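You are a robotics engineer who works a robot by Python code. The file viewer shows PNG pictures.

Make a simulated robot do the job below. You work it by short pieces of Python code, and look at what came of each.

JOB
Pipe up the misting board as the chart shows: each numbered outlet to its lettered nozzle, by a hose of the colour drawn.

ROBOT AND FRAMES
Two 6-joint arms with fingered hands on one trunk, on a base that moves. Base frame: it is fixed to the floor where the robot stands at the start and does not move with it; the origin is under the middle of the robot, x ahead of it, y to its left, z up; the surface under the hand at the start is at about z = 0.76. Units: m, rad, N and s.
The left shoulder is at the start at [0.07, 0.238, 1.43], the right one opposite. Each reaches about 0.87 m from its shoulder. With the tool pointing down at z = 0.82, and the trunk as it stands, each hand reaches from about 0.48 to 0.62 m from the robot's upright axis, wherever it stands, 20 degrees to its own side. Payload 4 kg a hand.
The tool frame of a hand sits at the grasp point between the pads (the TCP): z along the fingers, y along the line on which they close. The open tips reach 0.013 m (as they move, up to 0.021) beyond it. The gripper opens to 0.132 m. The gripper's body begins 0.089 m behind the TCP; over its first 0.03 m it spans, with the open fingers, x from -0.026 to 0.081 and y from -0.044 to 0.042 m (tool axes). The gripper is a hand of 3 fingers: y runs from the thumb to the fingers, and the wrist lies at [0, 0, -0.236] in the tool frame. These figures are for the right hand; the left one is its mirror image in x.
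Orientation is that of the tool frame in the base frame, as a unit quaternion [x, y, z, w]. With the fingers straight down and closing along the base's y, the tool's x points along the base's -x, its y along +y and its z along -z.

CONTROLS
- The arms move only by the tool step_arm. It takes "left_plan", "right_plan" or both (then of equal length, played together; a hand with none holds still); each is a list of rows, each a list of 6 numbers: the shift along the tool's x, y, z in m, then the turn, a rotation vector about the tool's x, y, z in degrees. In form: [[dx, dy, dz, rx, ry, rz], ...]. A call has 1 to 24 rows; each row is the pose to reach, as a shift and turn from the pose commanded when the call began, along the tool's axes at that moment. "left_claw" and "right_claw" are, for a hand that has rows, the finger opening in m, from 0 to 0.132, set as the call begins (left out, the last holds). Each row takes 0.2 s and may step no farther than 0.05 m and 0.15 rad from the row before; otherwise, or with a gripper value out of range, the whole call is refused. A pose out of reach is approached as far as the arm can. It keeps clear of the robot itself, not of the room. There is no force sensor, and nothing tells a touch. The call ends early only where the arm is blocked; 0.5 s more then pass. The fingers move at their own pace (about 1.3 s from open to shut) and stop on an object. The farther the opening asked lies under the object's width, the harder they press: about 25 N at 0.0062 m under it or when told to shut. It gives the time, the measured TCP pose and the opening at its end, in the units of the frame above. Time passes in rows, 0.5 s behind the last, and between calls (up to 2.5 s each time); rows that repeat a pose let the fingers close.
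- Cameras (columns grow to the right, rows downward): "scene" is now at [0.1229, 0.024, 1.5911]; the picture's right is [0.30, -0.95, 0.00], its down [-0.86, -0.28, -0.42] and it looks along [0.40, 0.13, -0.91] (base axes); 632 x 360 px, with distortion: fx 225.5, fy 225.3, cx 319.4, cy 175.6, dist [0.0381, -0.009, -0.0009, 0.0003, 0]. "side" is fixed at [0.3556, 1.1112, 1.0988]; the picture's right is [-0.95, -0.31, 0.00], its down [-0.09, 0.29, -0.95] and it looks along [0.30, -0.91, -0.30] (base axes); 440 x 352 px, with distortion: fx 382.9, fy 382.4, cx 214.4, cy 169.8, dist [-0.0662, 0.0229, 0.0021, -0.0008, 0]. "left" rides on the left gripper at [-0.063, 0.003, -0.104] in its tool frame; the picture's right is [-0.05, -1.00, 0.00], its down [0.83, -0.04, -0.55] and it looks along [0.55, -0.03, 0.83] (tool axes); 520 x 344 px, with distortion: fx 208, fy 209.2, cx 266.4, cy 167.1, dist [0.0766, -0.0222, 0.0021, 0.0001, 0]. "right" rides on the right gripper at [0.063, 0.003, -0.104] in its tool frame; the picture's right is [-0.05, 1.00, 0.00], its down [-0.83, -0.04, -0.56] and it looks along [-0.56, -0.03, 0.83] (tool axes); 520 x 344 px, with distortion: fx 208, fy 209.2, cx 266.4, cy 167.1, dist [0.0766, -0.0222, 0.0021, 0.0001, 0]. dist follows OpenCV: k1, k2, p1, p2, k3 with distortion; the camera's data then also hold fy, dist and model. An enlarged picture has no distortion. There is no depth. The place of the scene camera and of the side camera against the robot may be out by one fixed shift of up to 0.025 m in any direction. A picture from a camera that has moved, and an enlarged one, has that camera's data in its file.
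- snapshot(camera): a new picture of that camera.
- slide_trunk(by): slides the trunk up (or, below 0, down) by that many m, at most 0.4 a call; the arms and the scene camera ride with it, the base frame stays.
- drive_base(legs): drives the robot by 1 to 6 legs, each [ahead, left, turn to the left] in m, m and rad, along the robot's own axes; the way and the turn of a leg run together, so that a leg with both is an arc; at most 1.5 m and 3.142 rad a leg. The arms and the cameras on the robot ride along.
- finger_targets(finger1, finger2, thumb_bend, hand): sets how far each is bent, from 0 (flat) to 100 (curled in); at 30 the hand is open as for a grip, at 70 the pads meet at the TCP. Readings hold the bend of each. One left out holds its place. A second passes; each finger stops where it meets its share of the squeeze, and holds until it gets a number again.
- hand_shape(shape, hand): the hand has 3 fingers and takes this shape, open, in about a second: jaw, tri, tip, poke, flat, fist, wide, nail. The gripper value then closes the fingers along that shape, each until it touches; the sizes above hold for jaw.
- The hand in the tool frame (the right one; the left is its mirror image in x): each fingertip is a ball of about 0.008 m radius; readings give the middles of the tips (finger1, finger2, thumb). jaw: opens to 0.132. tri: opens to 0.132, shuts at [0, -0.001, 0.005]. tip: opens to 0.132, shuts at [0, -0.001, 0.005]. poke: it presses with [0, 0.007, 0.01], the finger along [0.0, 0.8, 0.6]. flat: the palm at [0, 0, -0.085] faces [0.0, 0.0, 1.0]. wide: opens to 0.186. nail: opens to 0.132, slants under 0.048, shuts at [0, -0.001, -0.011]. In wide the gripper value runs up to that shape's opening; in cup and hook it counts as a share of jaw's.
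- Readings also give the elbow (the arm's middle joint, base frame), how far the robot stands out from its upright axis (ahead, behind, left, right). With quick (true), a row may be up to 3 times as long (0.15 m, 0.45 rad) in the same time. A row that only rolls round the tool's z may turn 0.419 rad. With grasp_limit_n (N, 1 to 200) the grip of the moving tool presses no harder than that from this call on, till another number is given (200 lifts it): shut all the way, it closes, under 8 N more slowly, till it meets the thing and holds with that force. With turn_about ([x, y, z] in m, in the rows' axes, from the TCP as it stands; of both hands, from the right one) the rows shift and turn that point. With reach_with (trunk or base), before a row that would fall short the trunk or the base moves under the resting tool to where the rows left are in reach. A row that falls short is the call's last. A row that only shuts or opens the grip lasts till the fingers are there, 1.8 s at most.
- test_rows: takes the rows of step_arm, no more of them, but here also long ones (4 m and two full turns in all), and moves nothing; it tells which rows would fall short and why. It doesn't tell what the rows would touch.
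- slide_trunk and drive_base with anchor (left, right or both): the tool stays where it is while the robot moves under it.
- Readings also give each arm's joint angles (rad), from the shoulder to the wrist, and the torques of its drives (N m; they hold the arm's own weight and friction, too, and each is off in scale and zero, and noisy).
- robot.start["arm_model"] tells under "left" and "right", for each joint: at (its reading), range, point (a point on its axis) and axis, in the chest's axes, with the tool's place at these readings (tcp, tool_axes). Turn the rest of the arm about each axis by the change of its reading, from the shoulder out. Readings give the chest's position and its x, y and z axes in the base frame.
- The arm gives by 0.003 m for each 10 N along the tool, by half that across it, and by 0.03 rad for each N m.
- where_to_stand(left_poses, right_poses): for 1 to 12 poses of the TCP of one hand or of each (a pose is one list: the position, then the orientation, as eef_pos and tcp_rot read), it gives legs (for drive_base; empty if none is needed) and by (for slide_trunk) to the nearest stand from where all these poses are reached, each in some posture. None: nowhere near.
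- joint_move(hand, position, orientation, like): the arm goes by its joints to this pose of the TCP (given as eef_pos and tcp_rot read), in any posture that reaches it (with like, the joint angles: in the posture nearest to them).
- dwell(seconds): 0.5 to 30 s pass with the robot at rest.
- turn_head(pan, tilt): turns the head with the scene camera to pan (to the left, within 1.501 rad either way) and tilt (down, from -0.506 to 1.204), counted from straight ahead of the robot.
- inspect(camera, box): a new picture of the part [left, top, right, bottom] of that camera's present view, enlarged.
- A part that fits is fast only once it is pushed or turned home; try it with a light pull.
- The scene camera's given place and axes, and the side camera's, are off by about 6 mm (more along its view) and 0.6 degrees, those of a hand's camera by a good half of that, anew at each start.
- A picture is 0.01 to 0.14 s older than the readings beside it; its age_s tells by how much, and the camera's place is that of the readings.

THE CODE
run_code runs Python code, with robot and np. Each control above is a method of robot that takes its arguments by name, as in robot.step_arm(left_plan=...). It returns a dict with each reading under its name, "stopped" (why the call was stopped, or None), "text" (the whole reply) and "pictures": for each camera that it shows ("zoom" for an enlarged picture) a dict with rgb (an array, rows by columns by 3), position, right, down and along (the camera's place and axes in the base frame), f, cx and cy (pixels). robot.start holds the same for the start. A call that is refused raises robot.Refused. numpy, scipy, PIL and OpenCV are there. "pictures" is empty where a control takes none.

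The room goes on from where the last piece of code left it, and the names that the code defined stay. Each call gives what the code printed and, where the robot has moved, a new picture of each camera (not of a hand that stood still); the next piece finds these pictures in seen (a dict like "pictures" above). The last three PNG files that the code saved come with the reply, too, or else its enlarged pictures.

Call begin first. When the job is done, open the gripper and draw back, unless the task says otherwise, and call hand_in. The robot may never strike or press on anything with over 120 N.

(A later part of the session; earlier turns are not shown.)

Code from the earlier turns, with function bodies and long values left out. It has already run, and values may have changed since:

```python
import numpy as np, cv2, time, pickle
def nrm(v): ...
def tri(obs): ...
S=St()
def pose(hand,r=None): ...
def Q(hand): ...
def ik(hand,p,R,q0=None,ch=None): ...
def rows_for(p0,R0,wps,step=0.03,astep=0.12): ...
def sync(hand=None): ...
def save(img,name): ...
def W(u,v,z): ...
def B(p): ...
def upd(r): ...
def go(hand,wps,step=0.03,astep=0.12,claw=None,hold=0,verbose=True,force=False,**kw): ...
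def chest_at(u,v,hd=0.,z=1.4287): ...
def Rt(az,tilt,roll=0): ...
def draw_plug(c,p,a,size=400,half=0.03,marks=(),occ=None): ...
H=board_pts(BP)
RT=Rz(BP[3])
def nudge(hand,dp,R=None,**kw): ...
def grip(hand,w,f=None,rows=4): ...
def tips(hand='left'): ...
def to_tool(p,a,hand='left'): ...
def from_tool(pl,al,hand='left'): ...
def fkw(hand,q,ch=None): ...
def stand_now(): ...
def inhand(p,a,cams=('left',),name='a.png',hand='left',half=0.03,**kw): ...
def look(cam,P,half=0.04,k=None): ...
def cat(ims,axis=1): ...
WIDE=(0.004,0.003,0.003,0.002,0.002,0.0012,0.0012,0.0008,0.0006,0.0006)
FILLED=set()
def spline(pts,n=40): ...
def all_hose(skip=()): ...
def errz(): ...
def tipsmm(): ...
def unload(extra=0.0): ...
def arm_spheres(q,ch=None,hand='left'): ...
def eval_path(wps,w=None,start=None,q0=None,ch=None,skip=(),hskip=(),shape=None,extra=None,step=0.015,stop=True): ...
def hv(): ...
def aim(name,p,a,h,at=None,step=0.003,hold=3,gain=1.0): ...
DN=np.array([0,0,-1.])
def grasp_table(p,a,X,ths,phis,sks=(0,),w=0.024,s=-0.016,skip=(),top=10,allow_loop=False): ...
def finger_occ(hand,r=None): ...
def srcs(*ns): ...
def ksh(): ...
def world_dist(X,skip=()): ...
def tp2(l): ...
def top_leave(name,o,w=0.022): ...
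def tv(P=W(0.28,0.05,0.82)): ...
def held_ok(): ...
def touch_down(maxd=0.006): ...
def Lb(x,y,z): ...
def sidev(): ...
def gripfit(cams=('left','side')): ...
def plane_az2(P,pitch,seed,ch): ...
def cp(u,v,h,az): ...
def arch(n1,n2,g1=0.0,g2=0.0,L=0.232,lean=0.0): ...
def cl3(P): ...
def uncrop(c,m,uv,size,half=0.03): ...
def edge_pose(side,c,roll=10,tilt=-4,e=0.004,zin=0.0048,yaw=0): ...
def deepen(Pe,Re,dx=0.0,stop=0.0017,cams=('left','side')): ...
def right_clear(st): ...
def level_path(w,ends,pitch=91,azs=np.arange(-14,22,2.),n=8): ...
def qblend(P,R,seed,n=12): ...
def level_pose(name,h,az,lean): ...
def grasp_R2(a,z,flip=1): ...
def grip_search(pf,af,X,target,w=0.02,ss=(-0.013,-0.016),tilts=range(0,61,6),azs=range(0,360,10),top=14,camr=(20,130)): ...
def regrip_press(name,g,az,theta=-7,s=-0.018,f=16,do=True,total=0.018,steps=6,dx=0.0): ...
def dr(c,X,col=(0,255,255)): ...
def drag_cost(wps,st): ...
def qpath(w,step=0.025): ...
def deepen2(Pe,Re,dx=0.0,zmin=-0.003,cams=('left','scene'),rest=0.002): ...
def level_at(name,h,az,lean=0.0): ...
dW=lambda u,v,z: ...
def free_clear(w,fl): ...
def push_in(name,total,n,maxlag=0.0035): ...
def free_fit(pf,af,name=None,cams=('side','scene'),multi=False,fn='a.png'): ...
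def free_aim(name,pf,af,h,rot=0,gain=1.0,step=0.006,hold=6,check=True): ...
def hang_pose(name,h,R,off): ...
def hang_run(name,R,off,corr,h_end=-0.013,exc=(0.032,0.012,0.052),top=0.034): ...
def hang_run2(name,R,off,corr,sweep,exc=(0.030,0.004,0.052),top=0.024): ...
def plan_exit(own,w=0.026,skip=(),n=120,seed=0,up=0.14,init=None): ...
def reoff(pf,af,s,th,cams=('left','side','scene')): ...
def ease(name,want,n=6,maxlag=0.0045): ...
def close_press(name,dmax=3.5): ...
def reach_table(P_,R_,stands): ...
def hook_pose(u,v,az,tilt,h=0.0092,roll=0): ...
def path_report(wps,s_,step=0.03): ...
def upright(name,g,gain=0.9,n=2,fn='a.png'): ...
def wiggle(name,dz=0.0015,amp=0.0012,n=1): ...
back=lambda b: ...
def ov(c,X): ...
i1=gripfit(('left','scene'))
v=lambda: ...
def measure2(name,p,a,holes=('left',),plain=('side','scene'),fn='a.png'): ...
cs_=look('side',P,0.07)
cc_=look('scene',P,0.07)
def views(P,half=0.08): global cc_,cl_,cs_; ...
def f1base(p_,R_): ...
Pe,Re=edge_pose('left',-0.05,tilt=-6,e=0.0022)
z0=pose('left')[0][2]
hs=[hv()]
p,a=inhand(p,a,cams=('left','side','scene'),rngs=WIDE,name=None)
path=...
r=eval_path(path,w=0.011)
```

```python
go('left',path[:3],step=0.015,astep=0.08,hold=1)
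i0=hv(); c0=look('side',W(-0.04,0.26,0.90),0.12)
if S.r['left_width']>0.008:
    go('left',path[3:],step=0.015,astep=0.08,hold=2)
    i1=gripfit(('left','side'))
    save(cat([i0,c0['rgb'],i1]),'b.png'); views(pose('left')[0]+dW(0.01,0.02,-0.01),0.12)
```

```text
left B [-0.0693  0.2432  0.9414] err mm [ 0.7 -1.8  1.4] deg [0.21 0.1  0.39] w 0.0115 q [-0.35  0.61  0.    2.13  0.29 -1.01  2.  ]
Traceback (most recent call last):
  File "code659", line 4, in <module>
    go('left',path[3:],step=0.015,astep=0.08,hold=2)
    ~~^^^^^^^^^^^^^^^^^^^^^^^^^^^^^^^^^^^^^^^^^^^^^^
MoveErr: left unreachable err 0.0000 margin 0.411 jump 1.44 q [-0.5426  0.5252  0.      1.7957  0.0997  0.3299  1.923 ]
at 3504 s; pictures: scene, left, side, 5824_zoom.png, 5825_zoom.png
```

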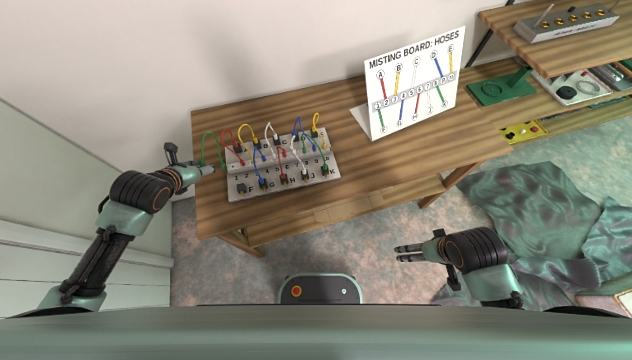

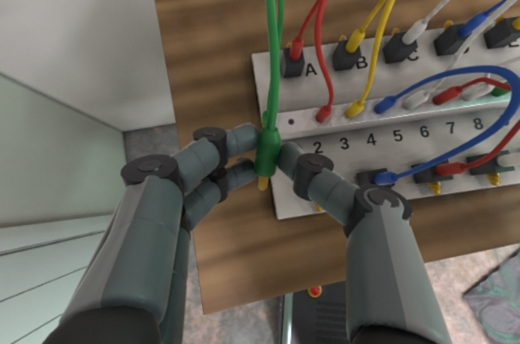

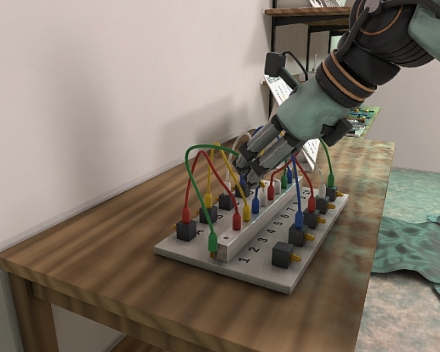

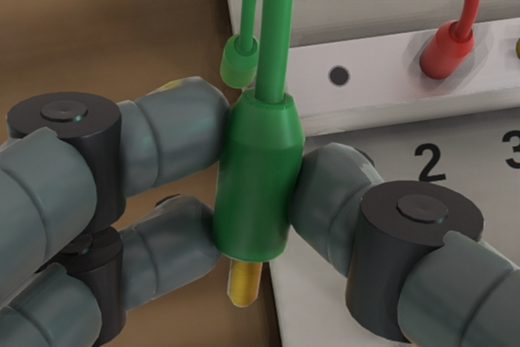

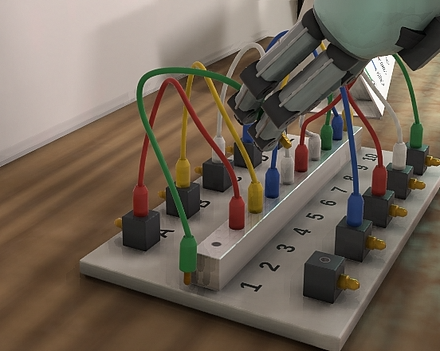

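```python
q0=ik('left',*S.cmd['left'],Q('left'),None)[0]; q1=np.array([-0.55,0.53,0.,1.8,0.11,0.33,1.91])
ts=np.linspace(0,1,17)[1:]; qs=[q0+(q1-q0)*t for t in ts]; print(np.round([q[5] for q in qs],2))
qs=[q for q in qs if abs(q[5])>0.03]
path=[fkw('left',q,None) for q in qs]; path=[(w_[0],w_[1]) for w_ in path]
rows=rows_for(*S.cmd['left'],path,0.03,0.148); print(len(rows),len(path))
q=Q('left')
for p_,R_ in rows: q,e,m=ik('left',p_,R_,q,None); print(np.round(q,2),round(e,4))
```

```text
[-0.91 -0.83 -0.75 -0.66 -0.58 -0.5  -0.41 -0.33 -0.25 -0.17 -0.08 -0.    0.08  0.16  0.25  0.33]
15 15
[-0.36  0.61  0.    2.1   0.29 -0.91  1.98] 0.0
[-0.38  0.61  0.    2.08  0.28 -0.83  1.98] 0.0
[-0.39  0.6   0.    2.06  0.26 -0.75  1.97] 0.0
[-0.4   0.59  0.    2.04  0.25 -0.66  1.97] 0.0
[-0.41  0.59  0.    2.02  0.24 -0.58  1.96] 0.0
[-0.43  0.58  0.    2.    0.23 -0.5   1.96] 0.0
[-0.44  0.58  0.    1.98  0.22 -0.41  1.95] 0.0
[-0.45  0.57  0.    1.96  0.21 -0.33  1.95] 0.0
[-0.46  0.57  0.    1.94  0.19 -0.25  1.94] 0.0
[-0.48  0.56  0.    1.92  0.18 -0.17  1.94] 0.0
[-0.49  0.56  0.    1.9   0.17 -0.08  1.93] 0.0
[-0.51  0.55  0.    1.86  0.15  0.08  1.92] 0.0
[-0.53  0.54  0.    1.84  0.13  0.16  1.92] 0.0
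[-0.54  0.54  0.    1.82  0.12  0.25  1.91] 0.0
[-0.55  0.53  0.    1.8   0.11  0.33  1.91] 0.0
at 3504 s; pictures: none, as the robot has not moved
```

```python
go('left',path,step=0.03,astep=0.148,hold=3)
i1=gripfit(('left',))
save(i1,'b.png'); views(pose('left')[0]+dW(0.02,0.01,-0.01),0.12)
```

```text
Traceback (most recent call last):
  File "code661", line 1, in <module>
    go('left',path,step=0.03,astep=0.148,hold=3)
    ~~^^^^^^^^^^^^^^^^^^^^^^^^^^^^^^^^^^^^^^^^^^
MoveErr: STOPPED None ["left hand out of reach, approached as far as the arm can: row 12 (row 12: the arm can't take that pose from this posture; short by 0.005 m and 0.052 rad)"] at [0.4755 0.6185 0.9582]
at 3509 s; pictures: scene, left, side
```

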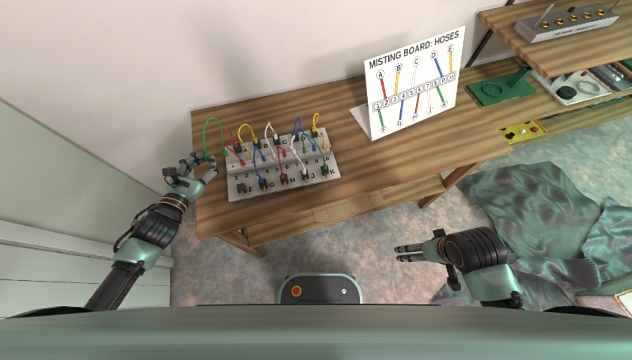

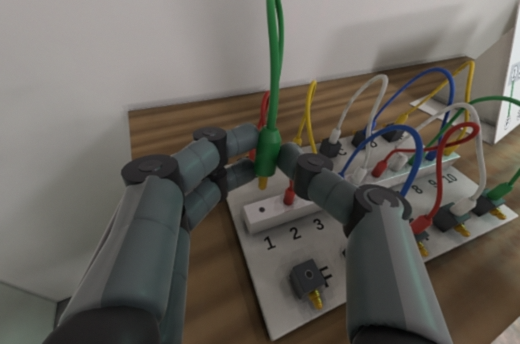

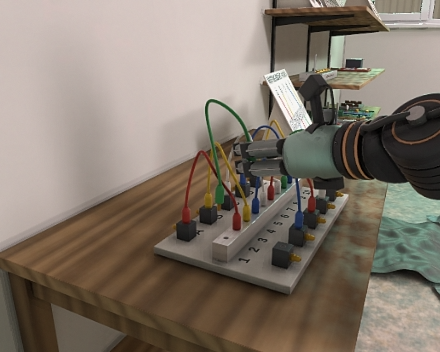

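```python
sync(); print(np.round(Q('left'),3),B(pose('left')[0]),np.round(pose('left')[1][:,2]@RT,3),np.round(pose('left')[1][:,1]@RT,3),S.r['left_width'])
print(B(S.cmd['left'][0]),np.round(S.cmd['left'][1][:,2]@RT,3))
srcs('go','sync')
```

```text
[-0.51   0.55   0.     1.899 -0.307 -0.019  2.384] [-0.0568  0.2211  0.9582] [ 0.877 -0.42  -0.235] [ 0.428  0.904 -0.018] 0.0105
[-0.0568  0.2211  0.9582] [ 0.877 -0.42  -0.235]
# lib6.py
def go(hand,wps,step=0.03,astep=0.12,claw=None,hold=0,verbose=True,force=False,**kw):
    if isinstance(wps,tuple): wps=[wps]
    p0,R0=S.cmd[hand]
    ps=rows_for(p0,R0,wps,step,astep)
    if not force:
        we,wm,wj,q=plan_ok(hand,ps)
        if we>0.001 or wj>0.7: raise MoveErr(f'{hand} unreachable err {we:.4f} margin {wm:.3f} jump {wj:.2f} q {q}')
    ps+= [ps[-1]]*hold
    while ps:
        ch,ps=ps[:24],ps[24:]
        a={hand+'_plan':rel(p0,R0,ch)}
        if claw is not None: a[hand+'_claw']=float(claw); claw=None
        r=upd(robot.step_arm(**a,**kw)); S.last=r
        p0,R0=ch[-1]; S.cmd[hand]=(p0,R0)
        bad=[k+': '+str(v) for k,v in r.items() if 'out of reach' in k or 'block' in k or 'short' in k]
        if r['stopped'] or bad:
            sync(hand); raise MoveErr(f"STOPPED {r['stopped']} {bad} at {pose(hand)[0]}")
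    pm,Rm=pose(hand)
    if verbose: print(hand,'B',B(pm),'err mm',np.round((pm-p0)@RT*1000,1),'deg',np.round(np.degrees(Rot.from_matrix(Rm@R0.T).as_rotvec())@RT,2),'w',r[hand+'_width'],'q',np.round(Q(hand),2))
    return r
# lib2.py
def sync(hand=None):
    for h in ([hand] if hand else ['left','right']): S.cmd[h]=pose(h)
at 3509 s; pictures: none, as the robot has not moved
```

```python
def qrel(q1,n=6):
    q0=Q('left').copy(); p0,R0=pose('left'); f0=fkw('left',q0,None); out=[]
    for k in range(1,n+1):
        f=fkw('left',q0+(np.array(q1)-q0)*k/n,None); out.append((p0+f[0]-f0[0],R0@f0[1].T@f[1]))
    return out
path=qrel([-0.56,0.56,0,1.79,-0.3,0.33,2.33],n=4)
for p_,R_ in path: print(np.round(B(p_),3),'z',np.round(R_[:,2]@RT,2),'y',np.round(R_[:,1]@RT,2))
go('left',path,step=0.03,astep=0.148,hold=3,force=True)
i1=gripfit(('left',))
save(i1,'b.png'); views(pose('left')[0]+dW(0.02,0.0,-0.01),0.12)
```

```text
[-0.066  0.216  0.955] z [ 0.86 -0.47 -0.21] y [ 0.47  0.88 -0.02]
[-0.075  0.212  0.951] z [ 0.84 -0.51 -0.19] y [ 0.52  0.85 -0.02]
[-0.086  0.209  0.949] z [ 0.82 -0.56 -0.16] y [ 0.56  0.83 -0.02]
[-0.098  0.206  0.947] z [ 0.79 -0.6  -0.13] y [ 0.6   0.8  -0.02]
left B [-0.0976  0.207   0.9463] err mm [-0.   1.2 -0.2] deg [-0.28 -0.14 -0.28] w 0.0105 q [-0.56  0.56  0.    1.79 -0.3   0.34  2.33]
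t 3512.1 w 0.0105 mid [ 0.1 -1.7  5.8] a [ 0.994  0.079 -0.07 ] [(39, 50)]
at 3516 s; pictures: scene, left, side, b.png, a.png
```

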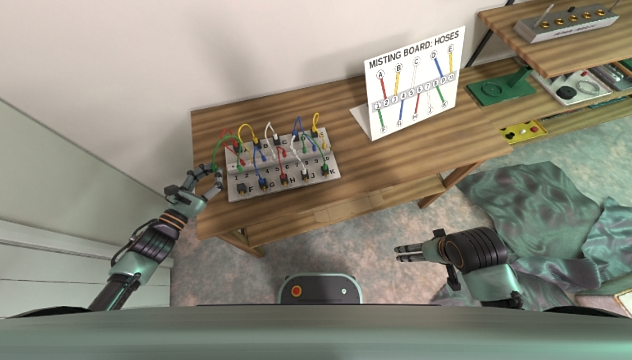

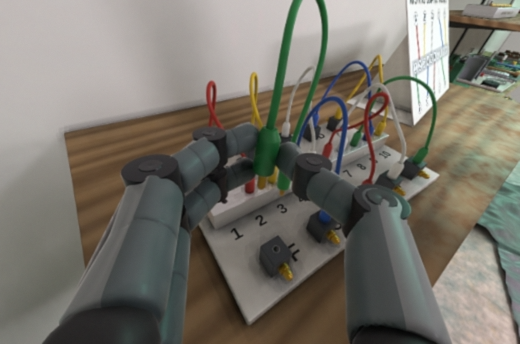

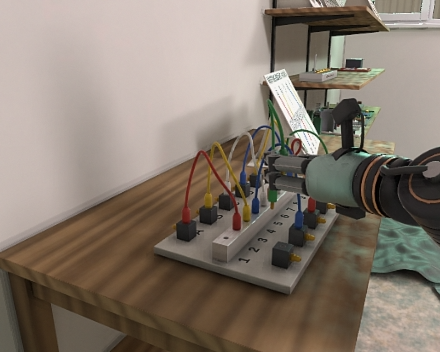

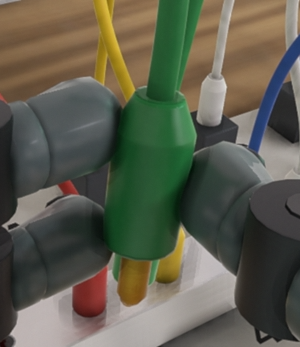

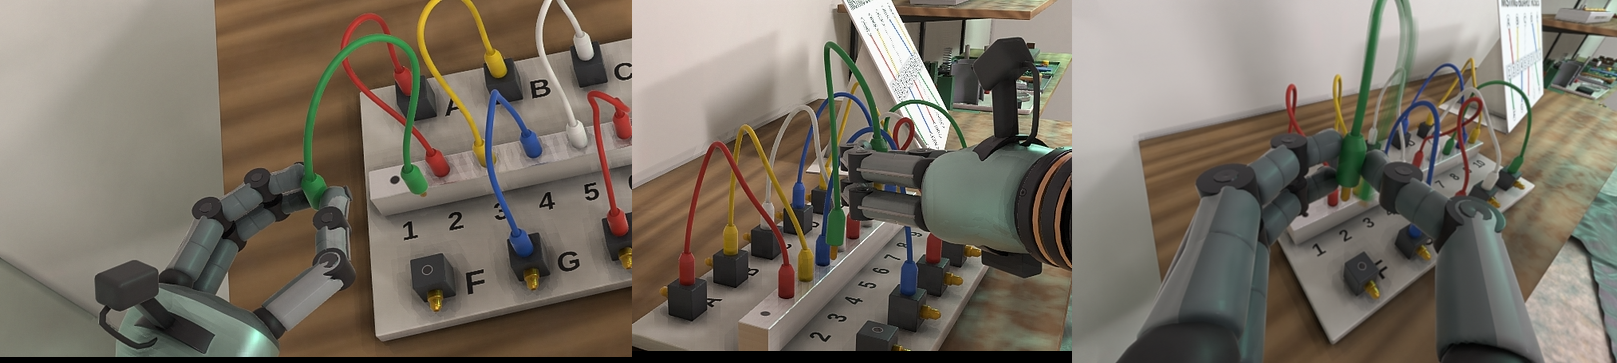

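```python
def bez(A,Bq,L=0.232):
    t=np.linspace(0,1,48)[:,None]; lo,hi_=0.05,0.25
    for i in range(20):
        h=(lo+hi_)/2; up=np.array([0,0,h]); Y=(1-t)**3*A+3*(1-t)**2*t*(A+up)+3*(1-t)*t**2*(Bq+up)+t**3*Bq
        if np.linalg.norm(np.diff(Y,axis=0),axis=1).sum()>L: hi_=h
        else: lo=h
    return spline(Y,48)
FILLED.add('F')
for L_ in [(-0.048,0.17),(-0.05,0.19),(-0.052,0.205),(-0.06,0.213)]:
    pf_=W(*L_,0.7755+0.014); X_=bez(H['F']+[0,0,0.038],pf_+[0,0,0.028]); print(L_)
    o_=grasp_table(pf_,DN,X_,[-20,-36,-45,-53],range(-180,180,15),top=4)
FILLED.discard('F')
```

```text
(-0.048, 0.17)
0 th -53 phi -180 skew 0 clear 3.3 own 6.7 others 14.4 loop 0 z [ 0.8  0.  -0.6] y [ 0. -1.  0.]
1 th -45 phi -180 skew 0 clear 7.2 own 1.7 others 13.2 loop 0 z [ 0.71  0.   -0.71] y [ 0. -1.  0.]
2 th -20 phi 0 skew 0 clear 5.8 own 6.6 others -7.6 loop 0 z [-0.34  0.   -0.94] y [0. 1. 0.]
3 th -20 phi 15 skew 0 clear 7.2 own 6.6 others -8.2 loop 0 z [-0.33 -0.09 -0.94] y [-0.26  0.97  0.  ]
(-0.05, 0.19)
0 th -45 phi -150 skew 0 clear 4.5 own 3.3 others 7.0 loop 0 z [ 0.61  0.35 -0.71] y [ 0.5  -0.87  0.  ]
1 th -20 phi 0 skew 0 clear 9.1 own 5.7 others -5.9 loop 0 z [-0.34  0.   -0.94] y [0. 1. 0.]
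2 th -53 phi -165 skew 0 clear 2.6 own 9.1 others 21.7 loop 0 z [ 0.77  0.21 -0.6 ] y [ 0.26 -0.97  0.  ]
3 th -20 phi 15 skew 0 clear 4.5 own 6.3 others -10.9 loop 0 z [-0.33 -0.09 -0.94] y [-0.26  0.97  0.  ]
(-0.052, 0.205)
0 th -20 phi 45 skew 0 clear 5.7 own 6.7 others 10.8 loop 0 z [-0.24 -0.24 -0.94] y [-0.71  0.71  0.  ]
1 th -36 phi 30 skew 0 clear 6.5 own 9.2 others 7.6 loop 0 z [-0.51 -0.29 -0.81] y [-0.5   0.87  0.  ]
2 th -20 phi 30 skew 0 clear 8.7 own 6.8 others 1.8 loop 0 z [-0.3  -0.17 -0.94] y [-0.5   0.87 -0.  ]
3 th -45 phi 30 skew 0 clear 4.1 own 9.7 others 12.7 loop 0 z [-0.61 -0.35 -0.71] y [-0.5   0.87  0.  ]
(-0.06, 0.213)
0 th -20 phi 15 skew 0 clear 15.1 own 6.0 others 6.9 loop 0 z [-0.33 -0.09 -0.94] y [-0.26  0.97  0.  ]
1 th -20 phi 30 skew 0 clear 15.2 own 6.9 others 12.6 loop 0 z [-0.3  -0.17 -0.94] y [-0.5   0.87 -0.  ]
2 th -20 phi 45 skew 0 clear 12.2 own 6.8 others 19.6 loop 0 z [-0.24 -0.24 -0.94] y [-0.71  0.71  0.  ]
3 th -20 phi 60 skew 0 clear 9.5 own 6.7 others 31.2 loop 0 z [-0.17 -0.3  -0.94] y [-0.87  0.5   0.  ]
at 3516 s; pictures: none, as the robot has not moved
```

```python
p,a=from_tool(S.pl,S.al); p,a=inhand(p,a,cams=('left','side','scene'),rngs=WIDE,name=None); print('mid',np.round((S.pl-S.al*0.011)*1000,1))
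i0=cat([draw_plug(c_,p,a,300,occ=finger_occ('left')) for c_ in S.fc]); save(i0,'b.png')
for az in (-10,-20,-30):
  for h in (0.09,0.03,-0.005):
    P_,R_=level_at('F',h,az,0.08 if h>0 else 0.0); q,e,m=ik('left',P_,R_,Q('left'),None); A=arm_spheres(q,chest_at(*stand_now()))
    print(az,h,np.round(q,2),round(e,4),clearance(P_,R_,sp=hand_spheres(0.011)),round(hose_clear(P_,R_,all_hose(),sp=hand_spheres(0.03)),3),round((world_dist(B(A[:,:3]))-A[:,3]).min(),3))
```

```text
plug B [-0.0951  0.2046  0.9351] axis [-0.107  0.165 -0.981] inl [(39, 49), (4, 7), (20, 32)] shift [[0.0, 0.1], [-0.1, -0.1]]
tool p [10.7 -0.2  4.9] a [ 0.9946  0.086  -0.0582] theta 93.3 z at x=0: 5.5
tips s [-21.4   1.7 -11.9] r [13.3 11.4 13.4]
mid [-0.3 -1.2  5.5]
-10 0.09 [-0.49  0.04  0.    1.7   0.38  0.36  1.34] 0.0 (np.float64(0.09206164094964674), 19) 0.049 0.14
-10 0.03 [-0.39  0.03  0.    1.42  0.25  0.53  1.47] 0.0 (np.float64(0.032925557928005125), 17) 0.04 0.091
-10 -0.005 [-0.27  0.03  0.    1.1   0.17  0.8   1.56] 0.0 (np.float64(-0.0015144125095324125), 16) 0.043 0.056
-20 0.09 [-0.5   0.17  0.    1.69  0.05  0.36  1.76] 0.0 (np.float64(0.09227935435469807), 19) 0.05 0.136
-20 0.03 [-0.39  0.13  0.    1.4  -0.02  0.54  1.8 ] 0.0 (np.float64(0.03292489333278885), 17) 0.044 0.084
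-20 -0.005 [-0.27  0.11  0.    1.09 -0.04  0.81  1.79] 0.0 (np.float64(-0.0015152804808058473), 16) 0.047 0.047
-30 0.09 [-0.48  0.3   0.    1.65 -0.24  0.44  2.13] 0.0 (np.float64(0.09232759468331776), 18) 0.052 0.129
-30 0.03 [-0.37  0.23  0.    1.36 -0.27  0.62  2.09] 0.0 (np.float64(0.0328594838574499), 17) 0.045 0.074
-30 -0.005 [-0.23  0.19  0.    1.03 -0.23  0.88  2.01] 0.0 (np.float64(-0.0015152804808058473), 16) 0.048 0.032
at 3516 s; pictures: b.png
```

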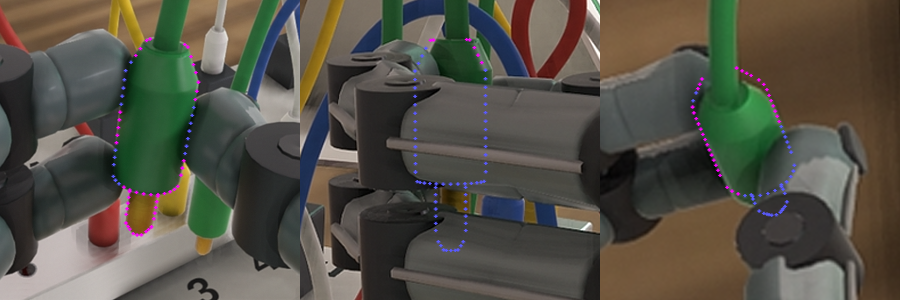

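```python
P1,R1=level_at('F',0.10,-22,0.10); P1=P1+dW(-0.02,0.035,0)
P2,R2=level_at('F',0.05,-15,0.10); P2=P2+dW(-0.02,0.04,0)
wps=[(P1,R1),(P2,R2)]
r=eval_path(wps,w=0.011); print(r['c'],r['hc'],r['qc'],np.round(r['q'],2))
go('left',wps,step=0.014,astep=0.07,hold=3)
views(W(-0.08,0.21,0.85),0.09); save(hv(),'b.png'); print(S.r['left_width'],S.r['t'])
```

```text
0.06476100004399105 0.09251717624958591 0 [-0.52  0.19  0.    1.56  0.24  0.48  1.61]
left B [-0.1177  0.2185  0.8797] err mm [-0.   0.6 -1.2] deg [-0.19  0.09  0.14] w 0.0095 q [-0.52  0.19  0.    1.57  0.25  0.48  1.6 ]
0.0095 3518.6
at 3520 s; pictures: scene, left, side, a.png, b.png
```

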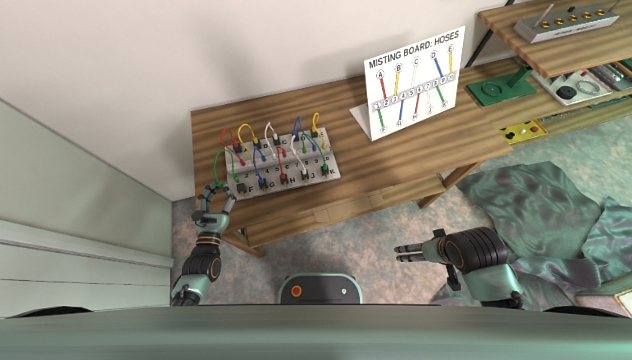

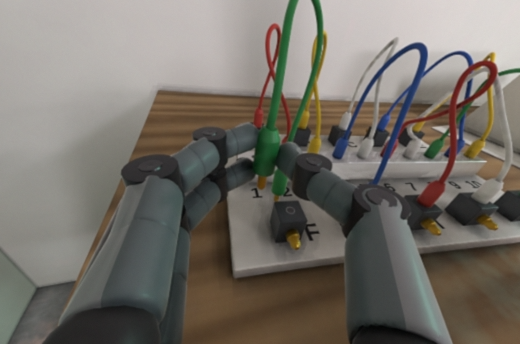

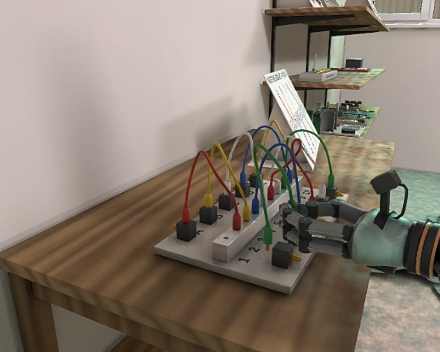

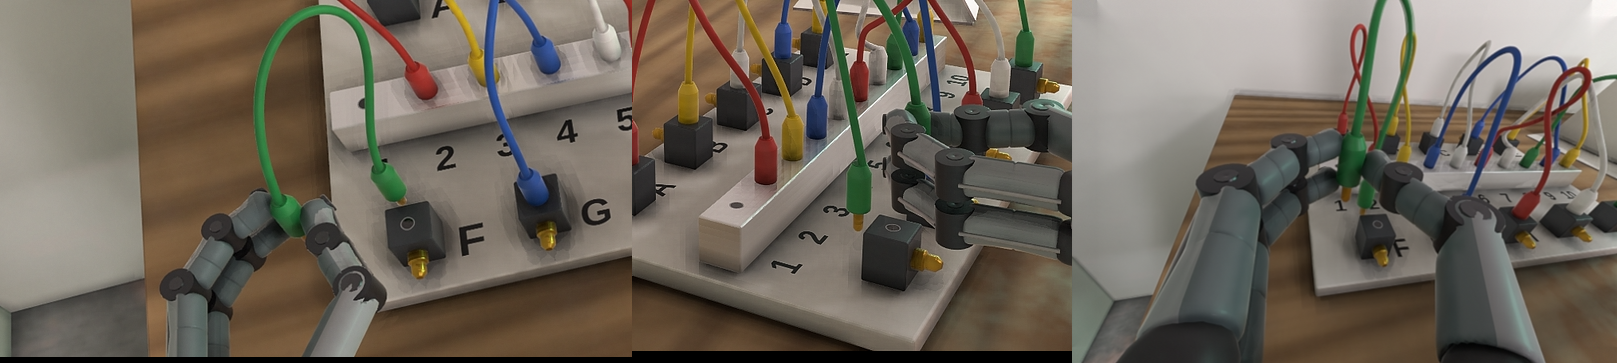

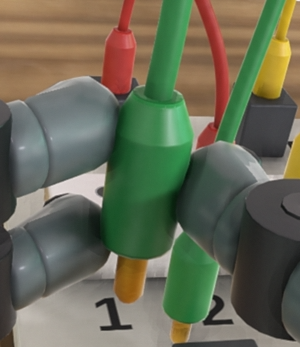

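```python
Pf,e=tri([(cs_,(226,230)),(cc_,(402,207))]); print(B(Pf),e)
p,a=from_tool(S.pl,S.al); p,a=inhand(p,a,cams=('left','side','scene'),rngs=WIDE,name=None); print('mid',np.round((S.pl-S.al*0.011)*1000,1),tipsmm(),S.r['t'])
save(cat([draw_plug(c_,p,a,400,occ=finger_occ('left')) for c_ in S.fc]),'b.png')
print(B(pose('left')[0]),(Pf-pose('left')[0])@RT)
```

```text
[-0.0781  0.1772  0.7987] [0.0031, 0.0031]
plug B [-0.1146  0.2167  0.8697] axis [-0.066  0.018 -0.998] inl [(34, 51), (12, 14), (23, 36)] shift [[-0.9, 0.6], [-1.1, 0.5]]
tool p [ 9.9 -0.2  3.9] a [ 0.996   0.0859 -0.0263] theta 91.5 z at x=0: 4.2
tips s [-20.6   2.5 -10.8] r [13.1 11.4 12.9]
mid [-1.1 -1.1  4.2] [[-11.8, 11.1, 4.8], [11.4, 11.3, 5.2], [0.2, -14.0, 3.9]] 3518.6
[-0.1177  0.2185  0.8797] [ 0.0396 -0.0413 -0.081 ]
at 3520 s; pictures: b.png
```

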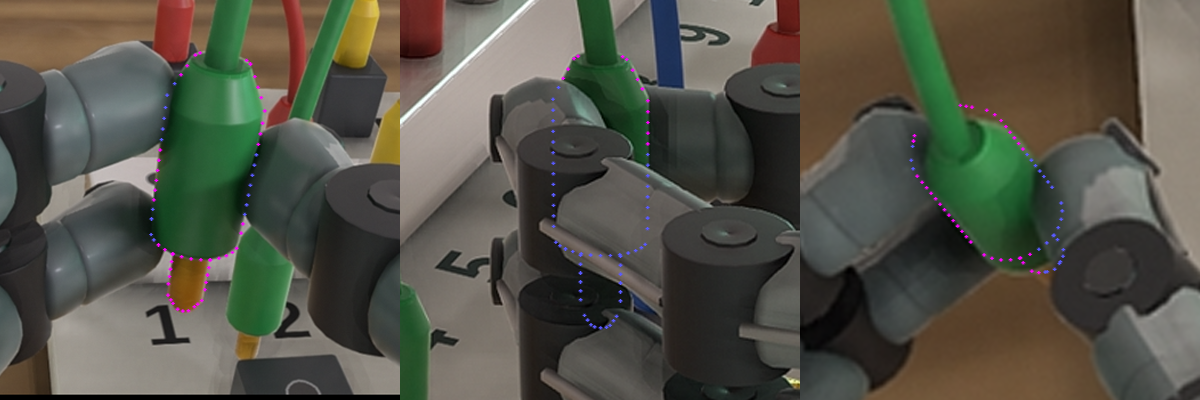

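```python
p0,R0=S.cmd['left']
P2,R2=level_at('F',0.045,-15,0.06); P3,R3=level_at('F',0.022,-15,0.05); P4,R4=level_at('F',0.005,-15,0.01)
wps=[(p0+dW(0.014,-0.008,0.004),R0),(P2,R2),(P3,R3),(P4,R4)]
r=eval_path(wps,w=0.011); print(r['c'],r['hc'],r['qc'],np.round(r['q'],2))
go('left',wps[:2],step=0.008,astep=0.05,hold=1,verbose=False)
go('left',wps[2:],step=0.005,astep=0.03,hold=3)
p,a=from_tool(S.pl,S.al)
p,a,e=measure2('F',p,a,holes=('left','scene'),plain=('side',))
```

```text
0.007453966905509077 0.04980176757702341 0 [-0.32  0.08  0.    1.22  0.07  0.68  1.67]
left B [-0.0982  0.177   0.834 ] err mm [ 0.3 -1.2 -0.9] deg [-0.44  0.03 -0.11] w 0.0094 q [-0.32  0.07  0.    1.23  0.07  0.68  1.68]
tip-hole mm [ 0.08 -0.98  4.28] axis [-0.01  -0.009] vs hand [-0.2  0.5  0.1] [(32, 51), (31, 41), (16, 17)] [1, 1]
at 3525 s; pictures: scene, left, side, a.png
```

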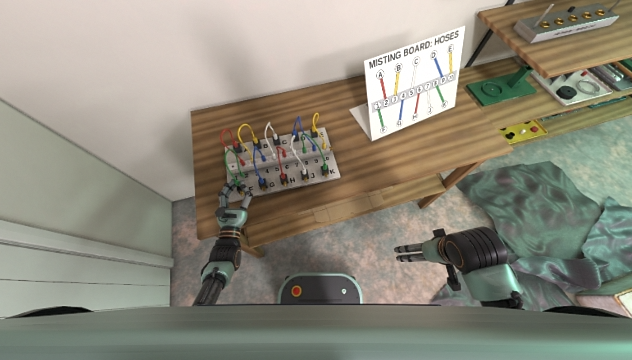

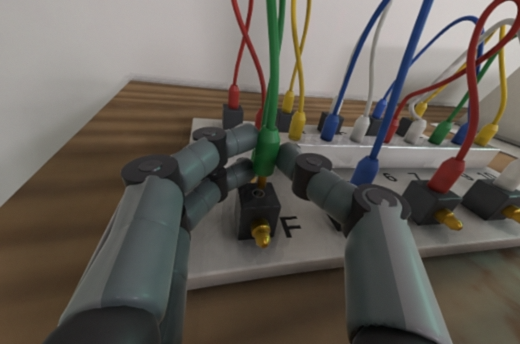

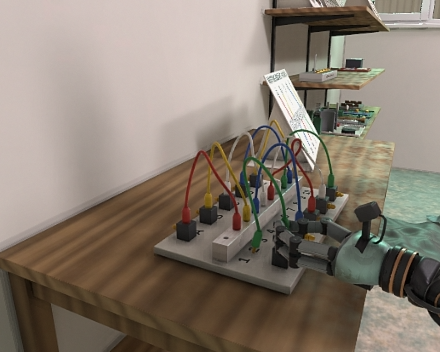

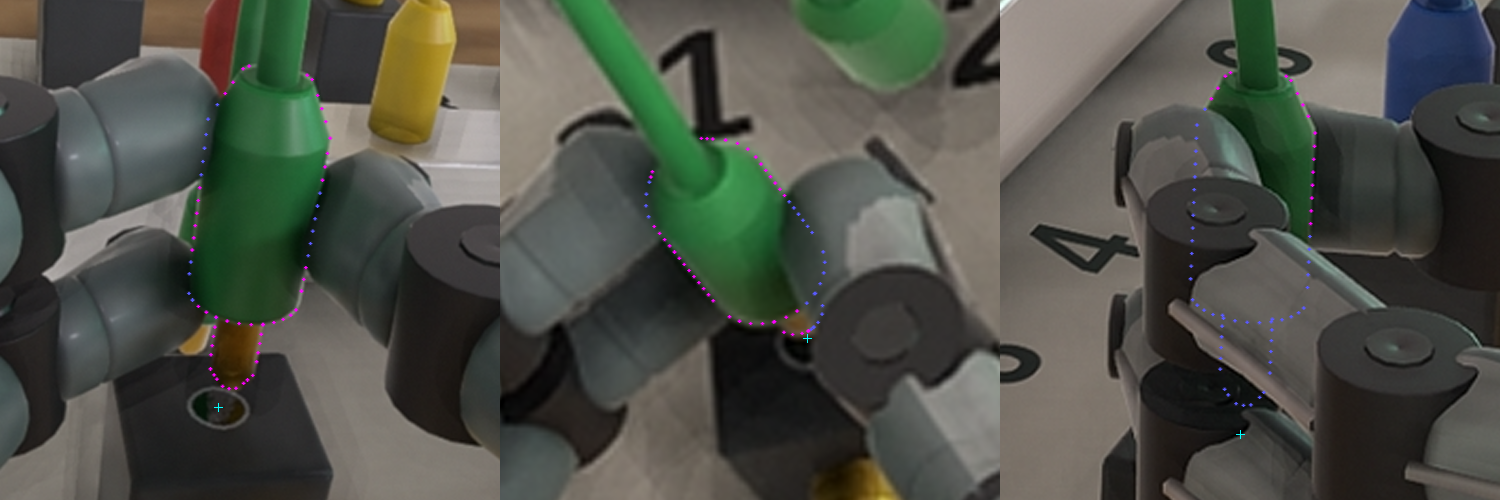

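```python
p,a=aim('F',p,a,0.0015,step=0.002,hold=2)
p,a,e=measure2('F',p,a,holes=('left','scene'),plain=('side',)); print((pose('left')[0]-S.cmd['left'][0])@RT*1000)
```

```text
tip-hole mm [-0.18  0.76  1.17] axis [-0.011 -0.008] vs hand [-0.9  0.8 -0.6] [(40, 50), (32, 40), (15, 16)] [1, 1]
[ 0.7934 -0.7426 -0.4771]
at 3526 s; pictures: scene, left, side, a.png
```

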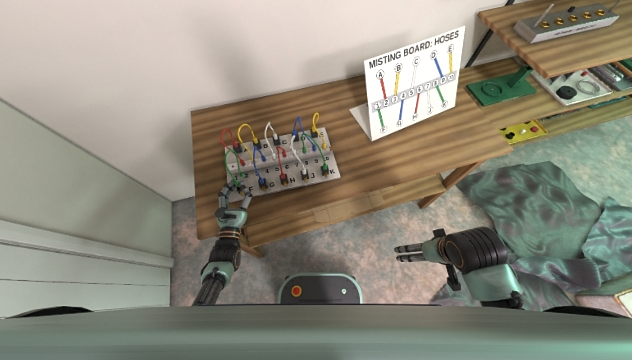

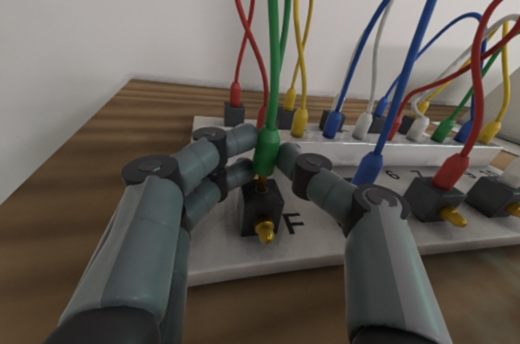

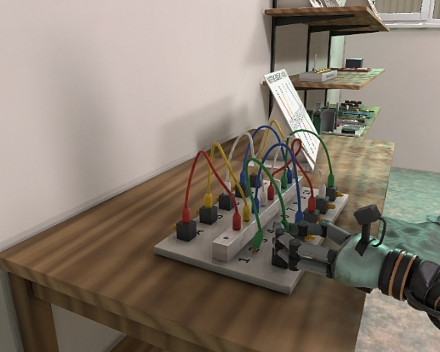

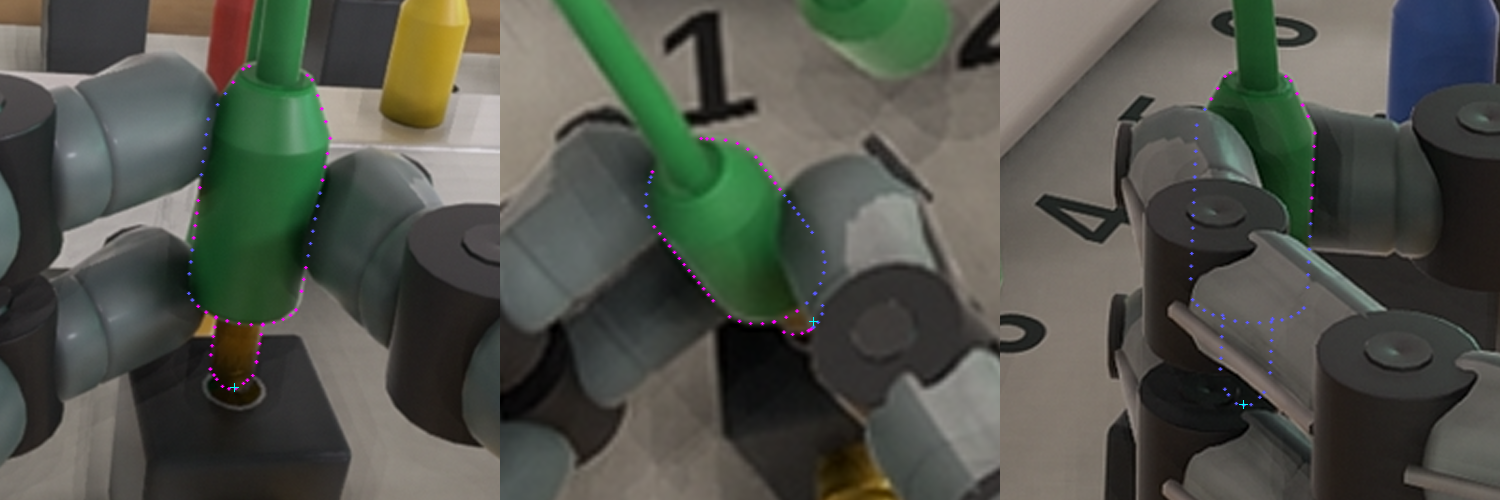

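```python
z0=pose('left')[0][2]; P=H['F']+[0,0,0.012]; ims=[]
def stepF(d):
    nudge('left',d,step=0.0015,hold=2,verbose=False)
    print('down %.1f'%((z0-pose('left')[0][2])*1000),np.round((pose('left')[0]-S.cmd['left'][0])@RT*1000,1),tipsmm()); ims.append(hv())
stepF(dW(0.0001,-0.0005,-0.0012)); stepF([0,0,-0.0013]); stepF([0,0,-0.0013])
save(cat([cv2.resize(i,None,fx=1.5,fy=1.5) for i in ims]),'a.png')
```

```text
down 1.1 [ 0.5 -1.5 -0.4] [[-11.8, 11.1, 4.8], [11.4, 11.3, 5.2], [0.2, -14.0, 3.9]]
down 2.1 [ 0.9  0.1 -0.1] [[-11.8, 11.1, 4.8], [11.4, 11.3, 5.2], [0.2, -14.0, 3.9]]
down 2.8 [-0.7 -0.3  0.5] [[-11.9, 11.6, 5.2], [11.7, 13.8, 4.2], [0.2, -14.0, 3.9]]
at 3529 s; pictures: scene, left, side, a.png
```

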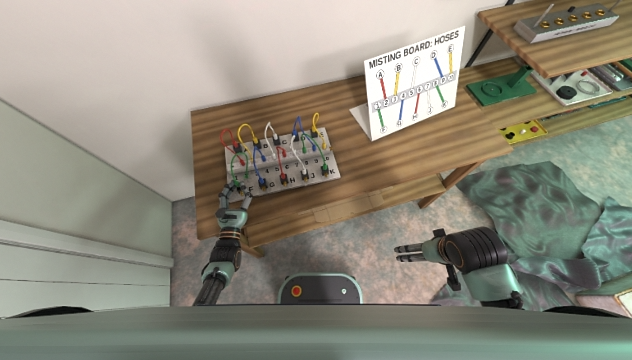

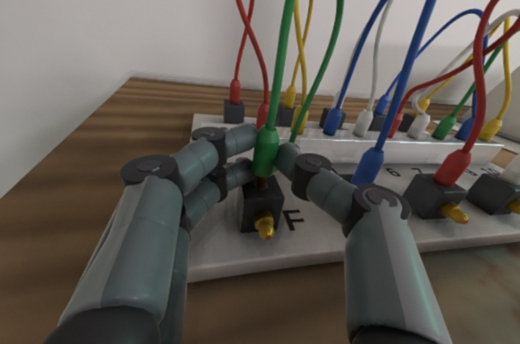

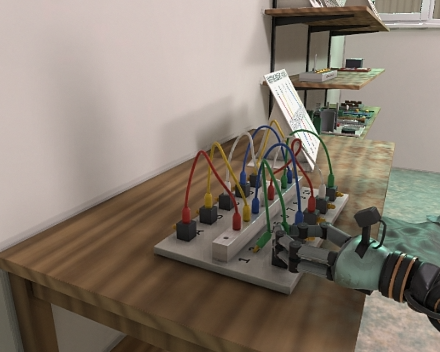

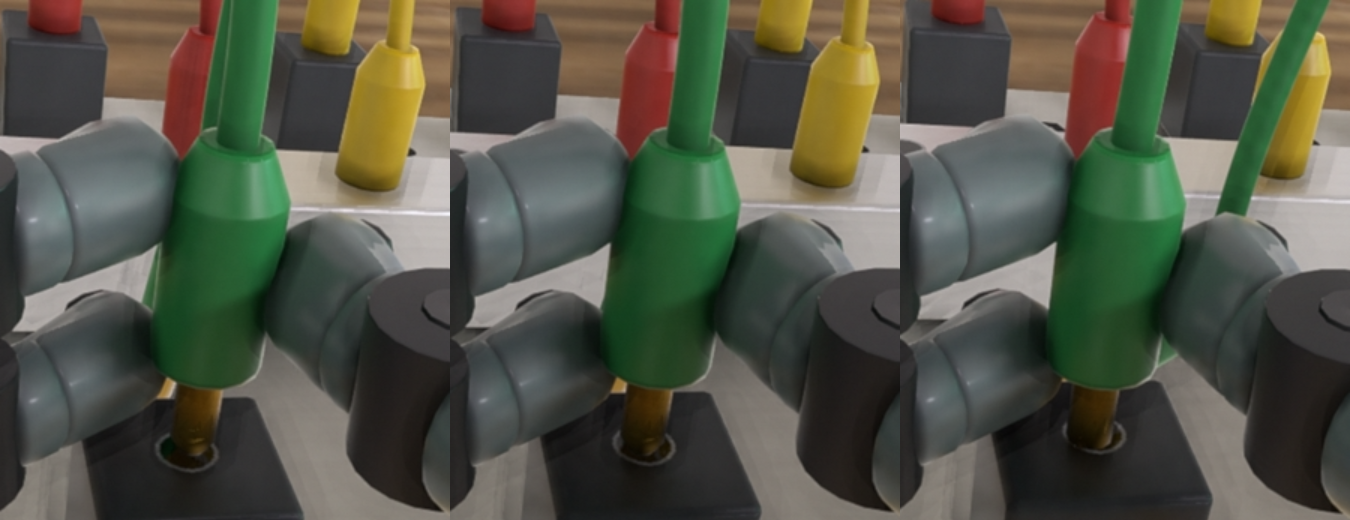

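```python
ims=[]
stepF(dW(0.0007,-0.0003,-0.0004)); stepF([0,0,-0.0012])
save(cat([cv2.resize(i,None,fx=1.5,fy=1.5) for i in ims]+[look('side',W(-0.07,0.17,0.81),0.05)['rgb']]),'a.png')
```

```text
down 3.9 [ 0.5 -1.  -0.2] [[-11.9, 11.6, 5.2], [12.2, 12.2, 6.3], [-0.4, -13.3, 3.7]]
down 5.0 [ 0.2 -1.  -0.1] [[-11.9, 11.6, 5.2], [11.9, 12.9, 5.4], [0.4, -14.3, 2.6]]
at 3532 s; pictures: scene, side, a.png
```

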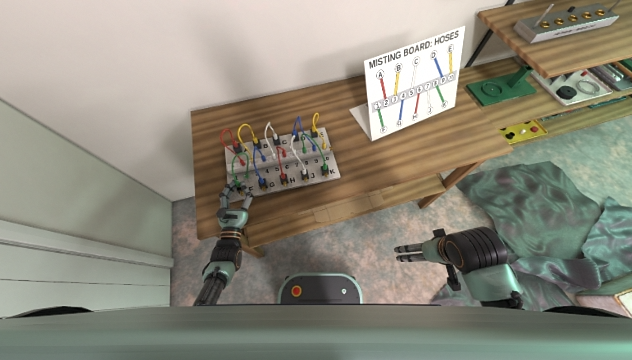

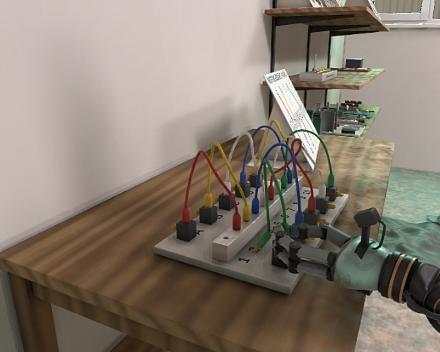

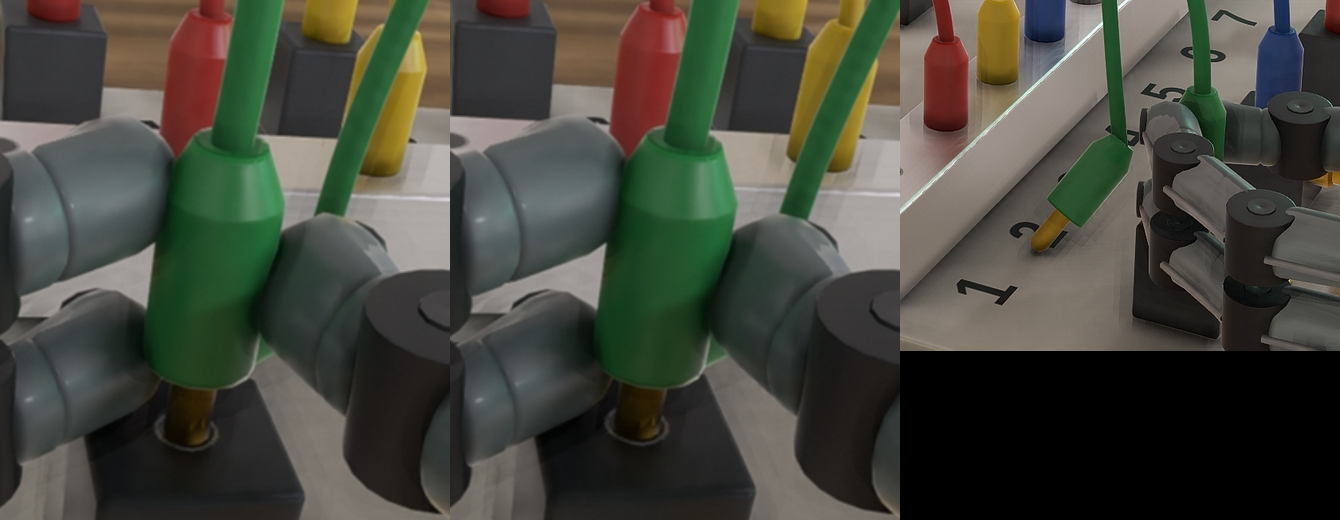

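```python
ims=[]
print('tips above top',np.round((tips('left')[:,2]-H['F'][2])*1000,1))
stepF([0,0,-0.0011])
print('tips above top',np.round((tips('left')[:,2]-H['F'][2])*1000,1))
if errz()<0.0006: stepF([0,0,-0.0009]); print('tips above top',np.round((tips('left')[:,2]-H['F'][2])*1000,1))
save(cat([cv2.resize(i,None,fx=1.5,fy=1.5) for i in ims]+[look('side',W(-0.07,0.17,0.81),0.05)['rgb']]),'a.png')
```

```text
tips above top [31.4  7.6 21.4]
down 6.0 [-0.3 -0.6  0. ] [[-11.9, 11.6, 5.2], [11.9, 12.9, 5.4], [0.4, -14.3, 2.6]]
tips above top [30.4  6.6 20.4]
down 6.2 [-0.7 -0.7  0.7] [[-11.9, 11.6, 5.2], [11.9, 12.9, 5.4], [0.4, -14.3, 2.6]]
tips above top [30.2  6.4 20.2]
at 3533 s; pictures: scene, side, a.png
```

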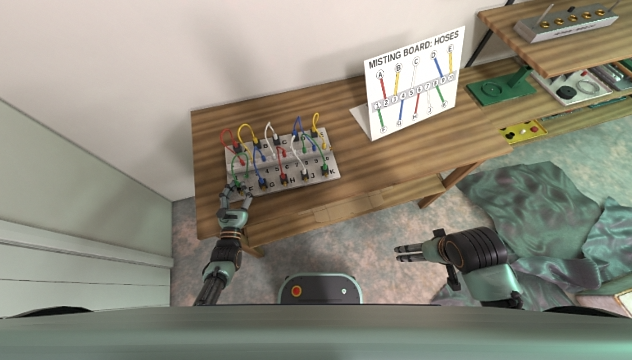

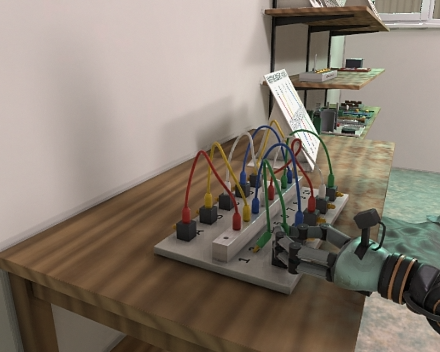

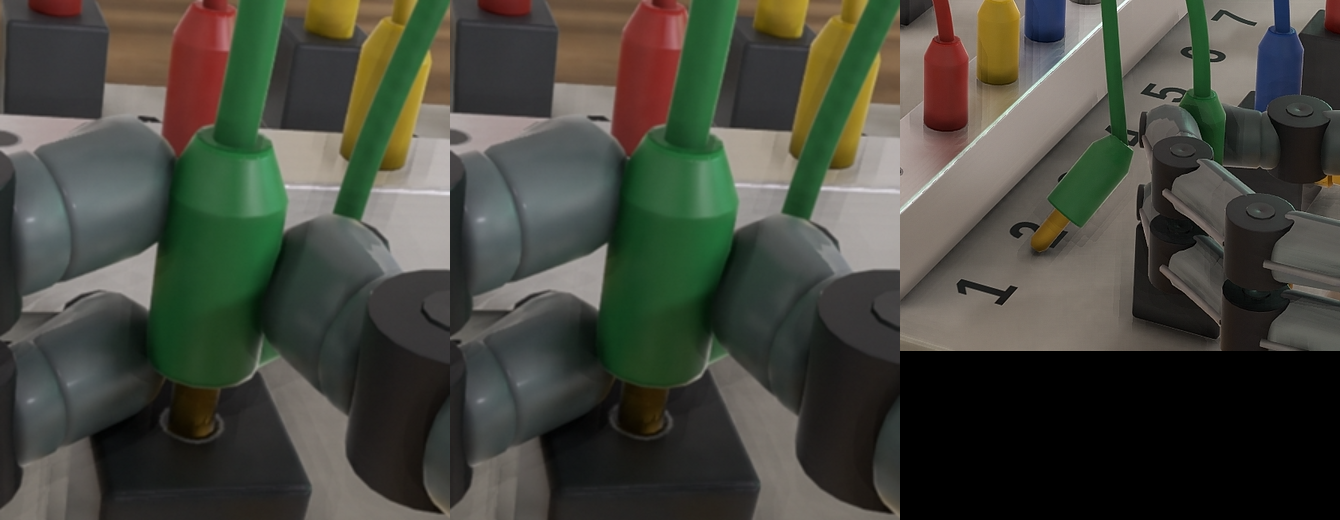

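```python
p,a=from_tool(S.pl,S.al); p,a,e=measure2('F',p,a,holes=('left',),plain=('side','scene'))
print(np.round(to_tool(p,a)[0]*1000,1),np.round(to_tool(p,a)[1],3),S.r['t'])
```

```text
tip-hole mm [ 0.92 -0.54 -4.73] axis [ 0.015 -0.002] vs hand [ 0.5  0.1 -0.3] [(36, 54), (16, 17), (27, 39)] [1]
[10.1  0.   4.4] [ 0.996  0.092 -0.005] 3533.0
at 3533 s; pictures: a.png
```

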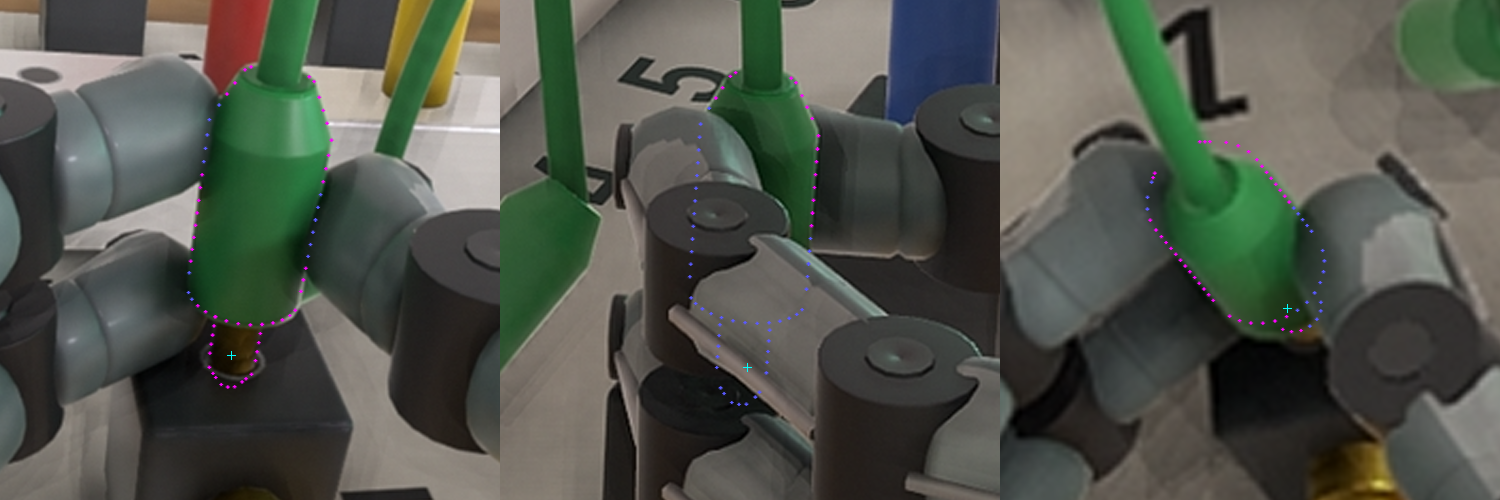

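```python
ims=[]
grip('left',0.016,rows=4); ims.append(hv())
robot_r=upd(robot.dwell(seconds=0.5)); ims.append(hv())
save(cat([cv2.resize(i,None,fx=1.5,fy=1.5) for i in ims]+[look('side',W(-0.07,0.17,0.81),0.05)['rgb']]),'a.png')
```

```text
grip 0.0145 [66.0, 66.0, 65.0] [[-12.0, 14.8, 5.3], [12.2, 15.1, 4.3], [0.5, -17.3, 3.8]]
at 3535 s; pictures: scene, left, side, a.png
```

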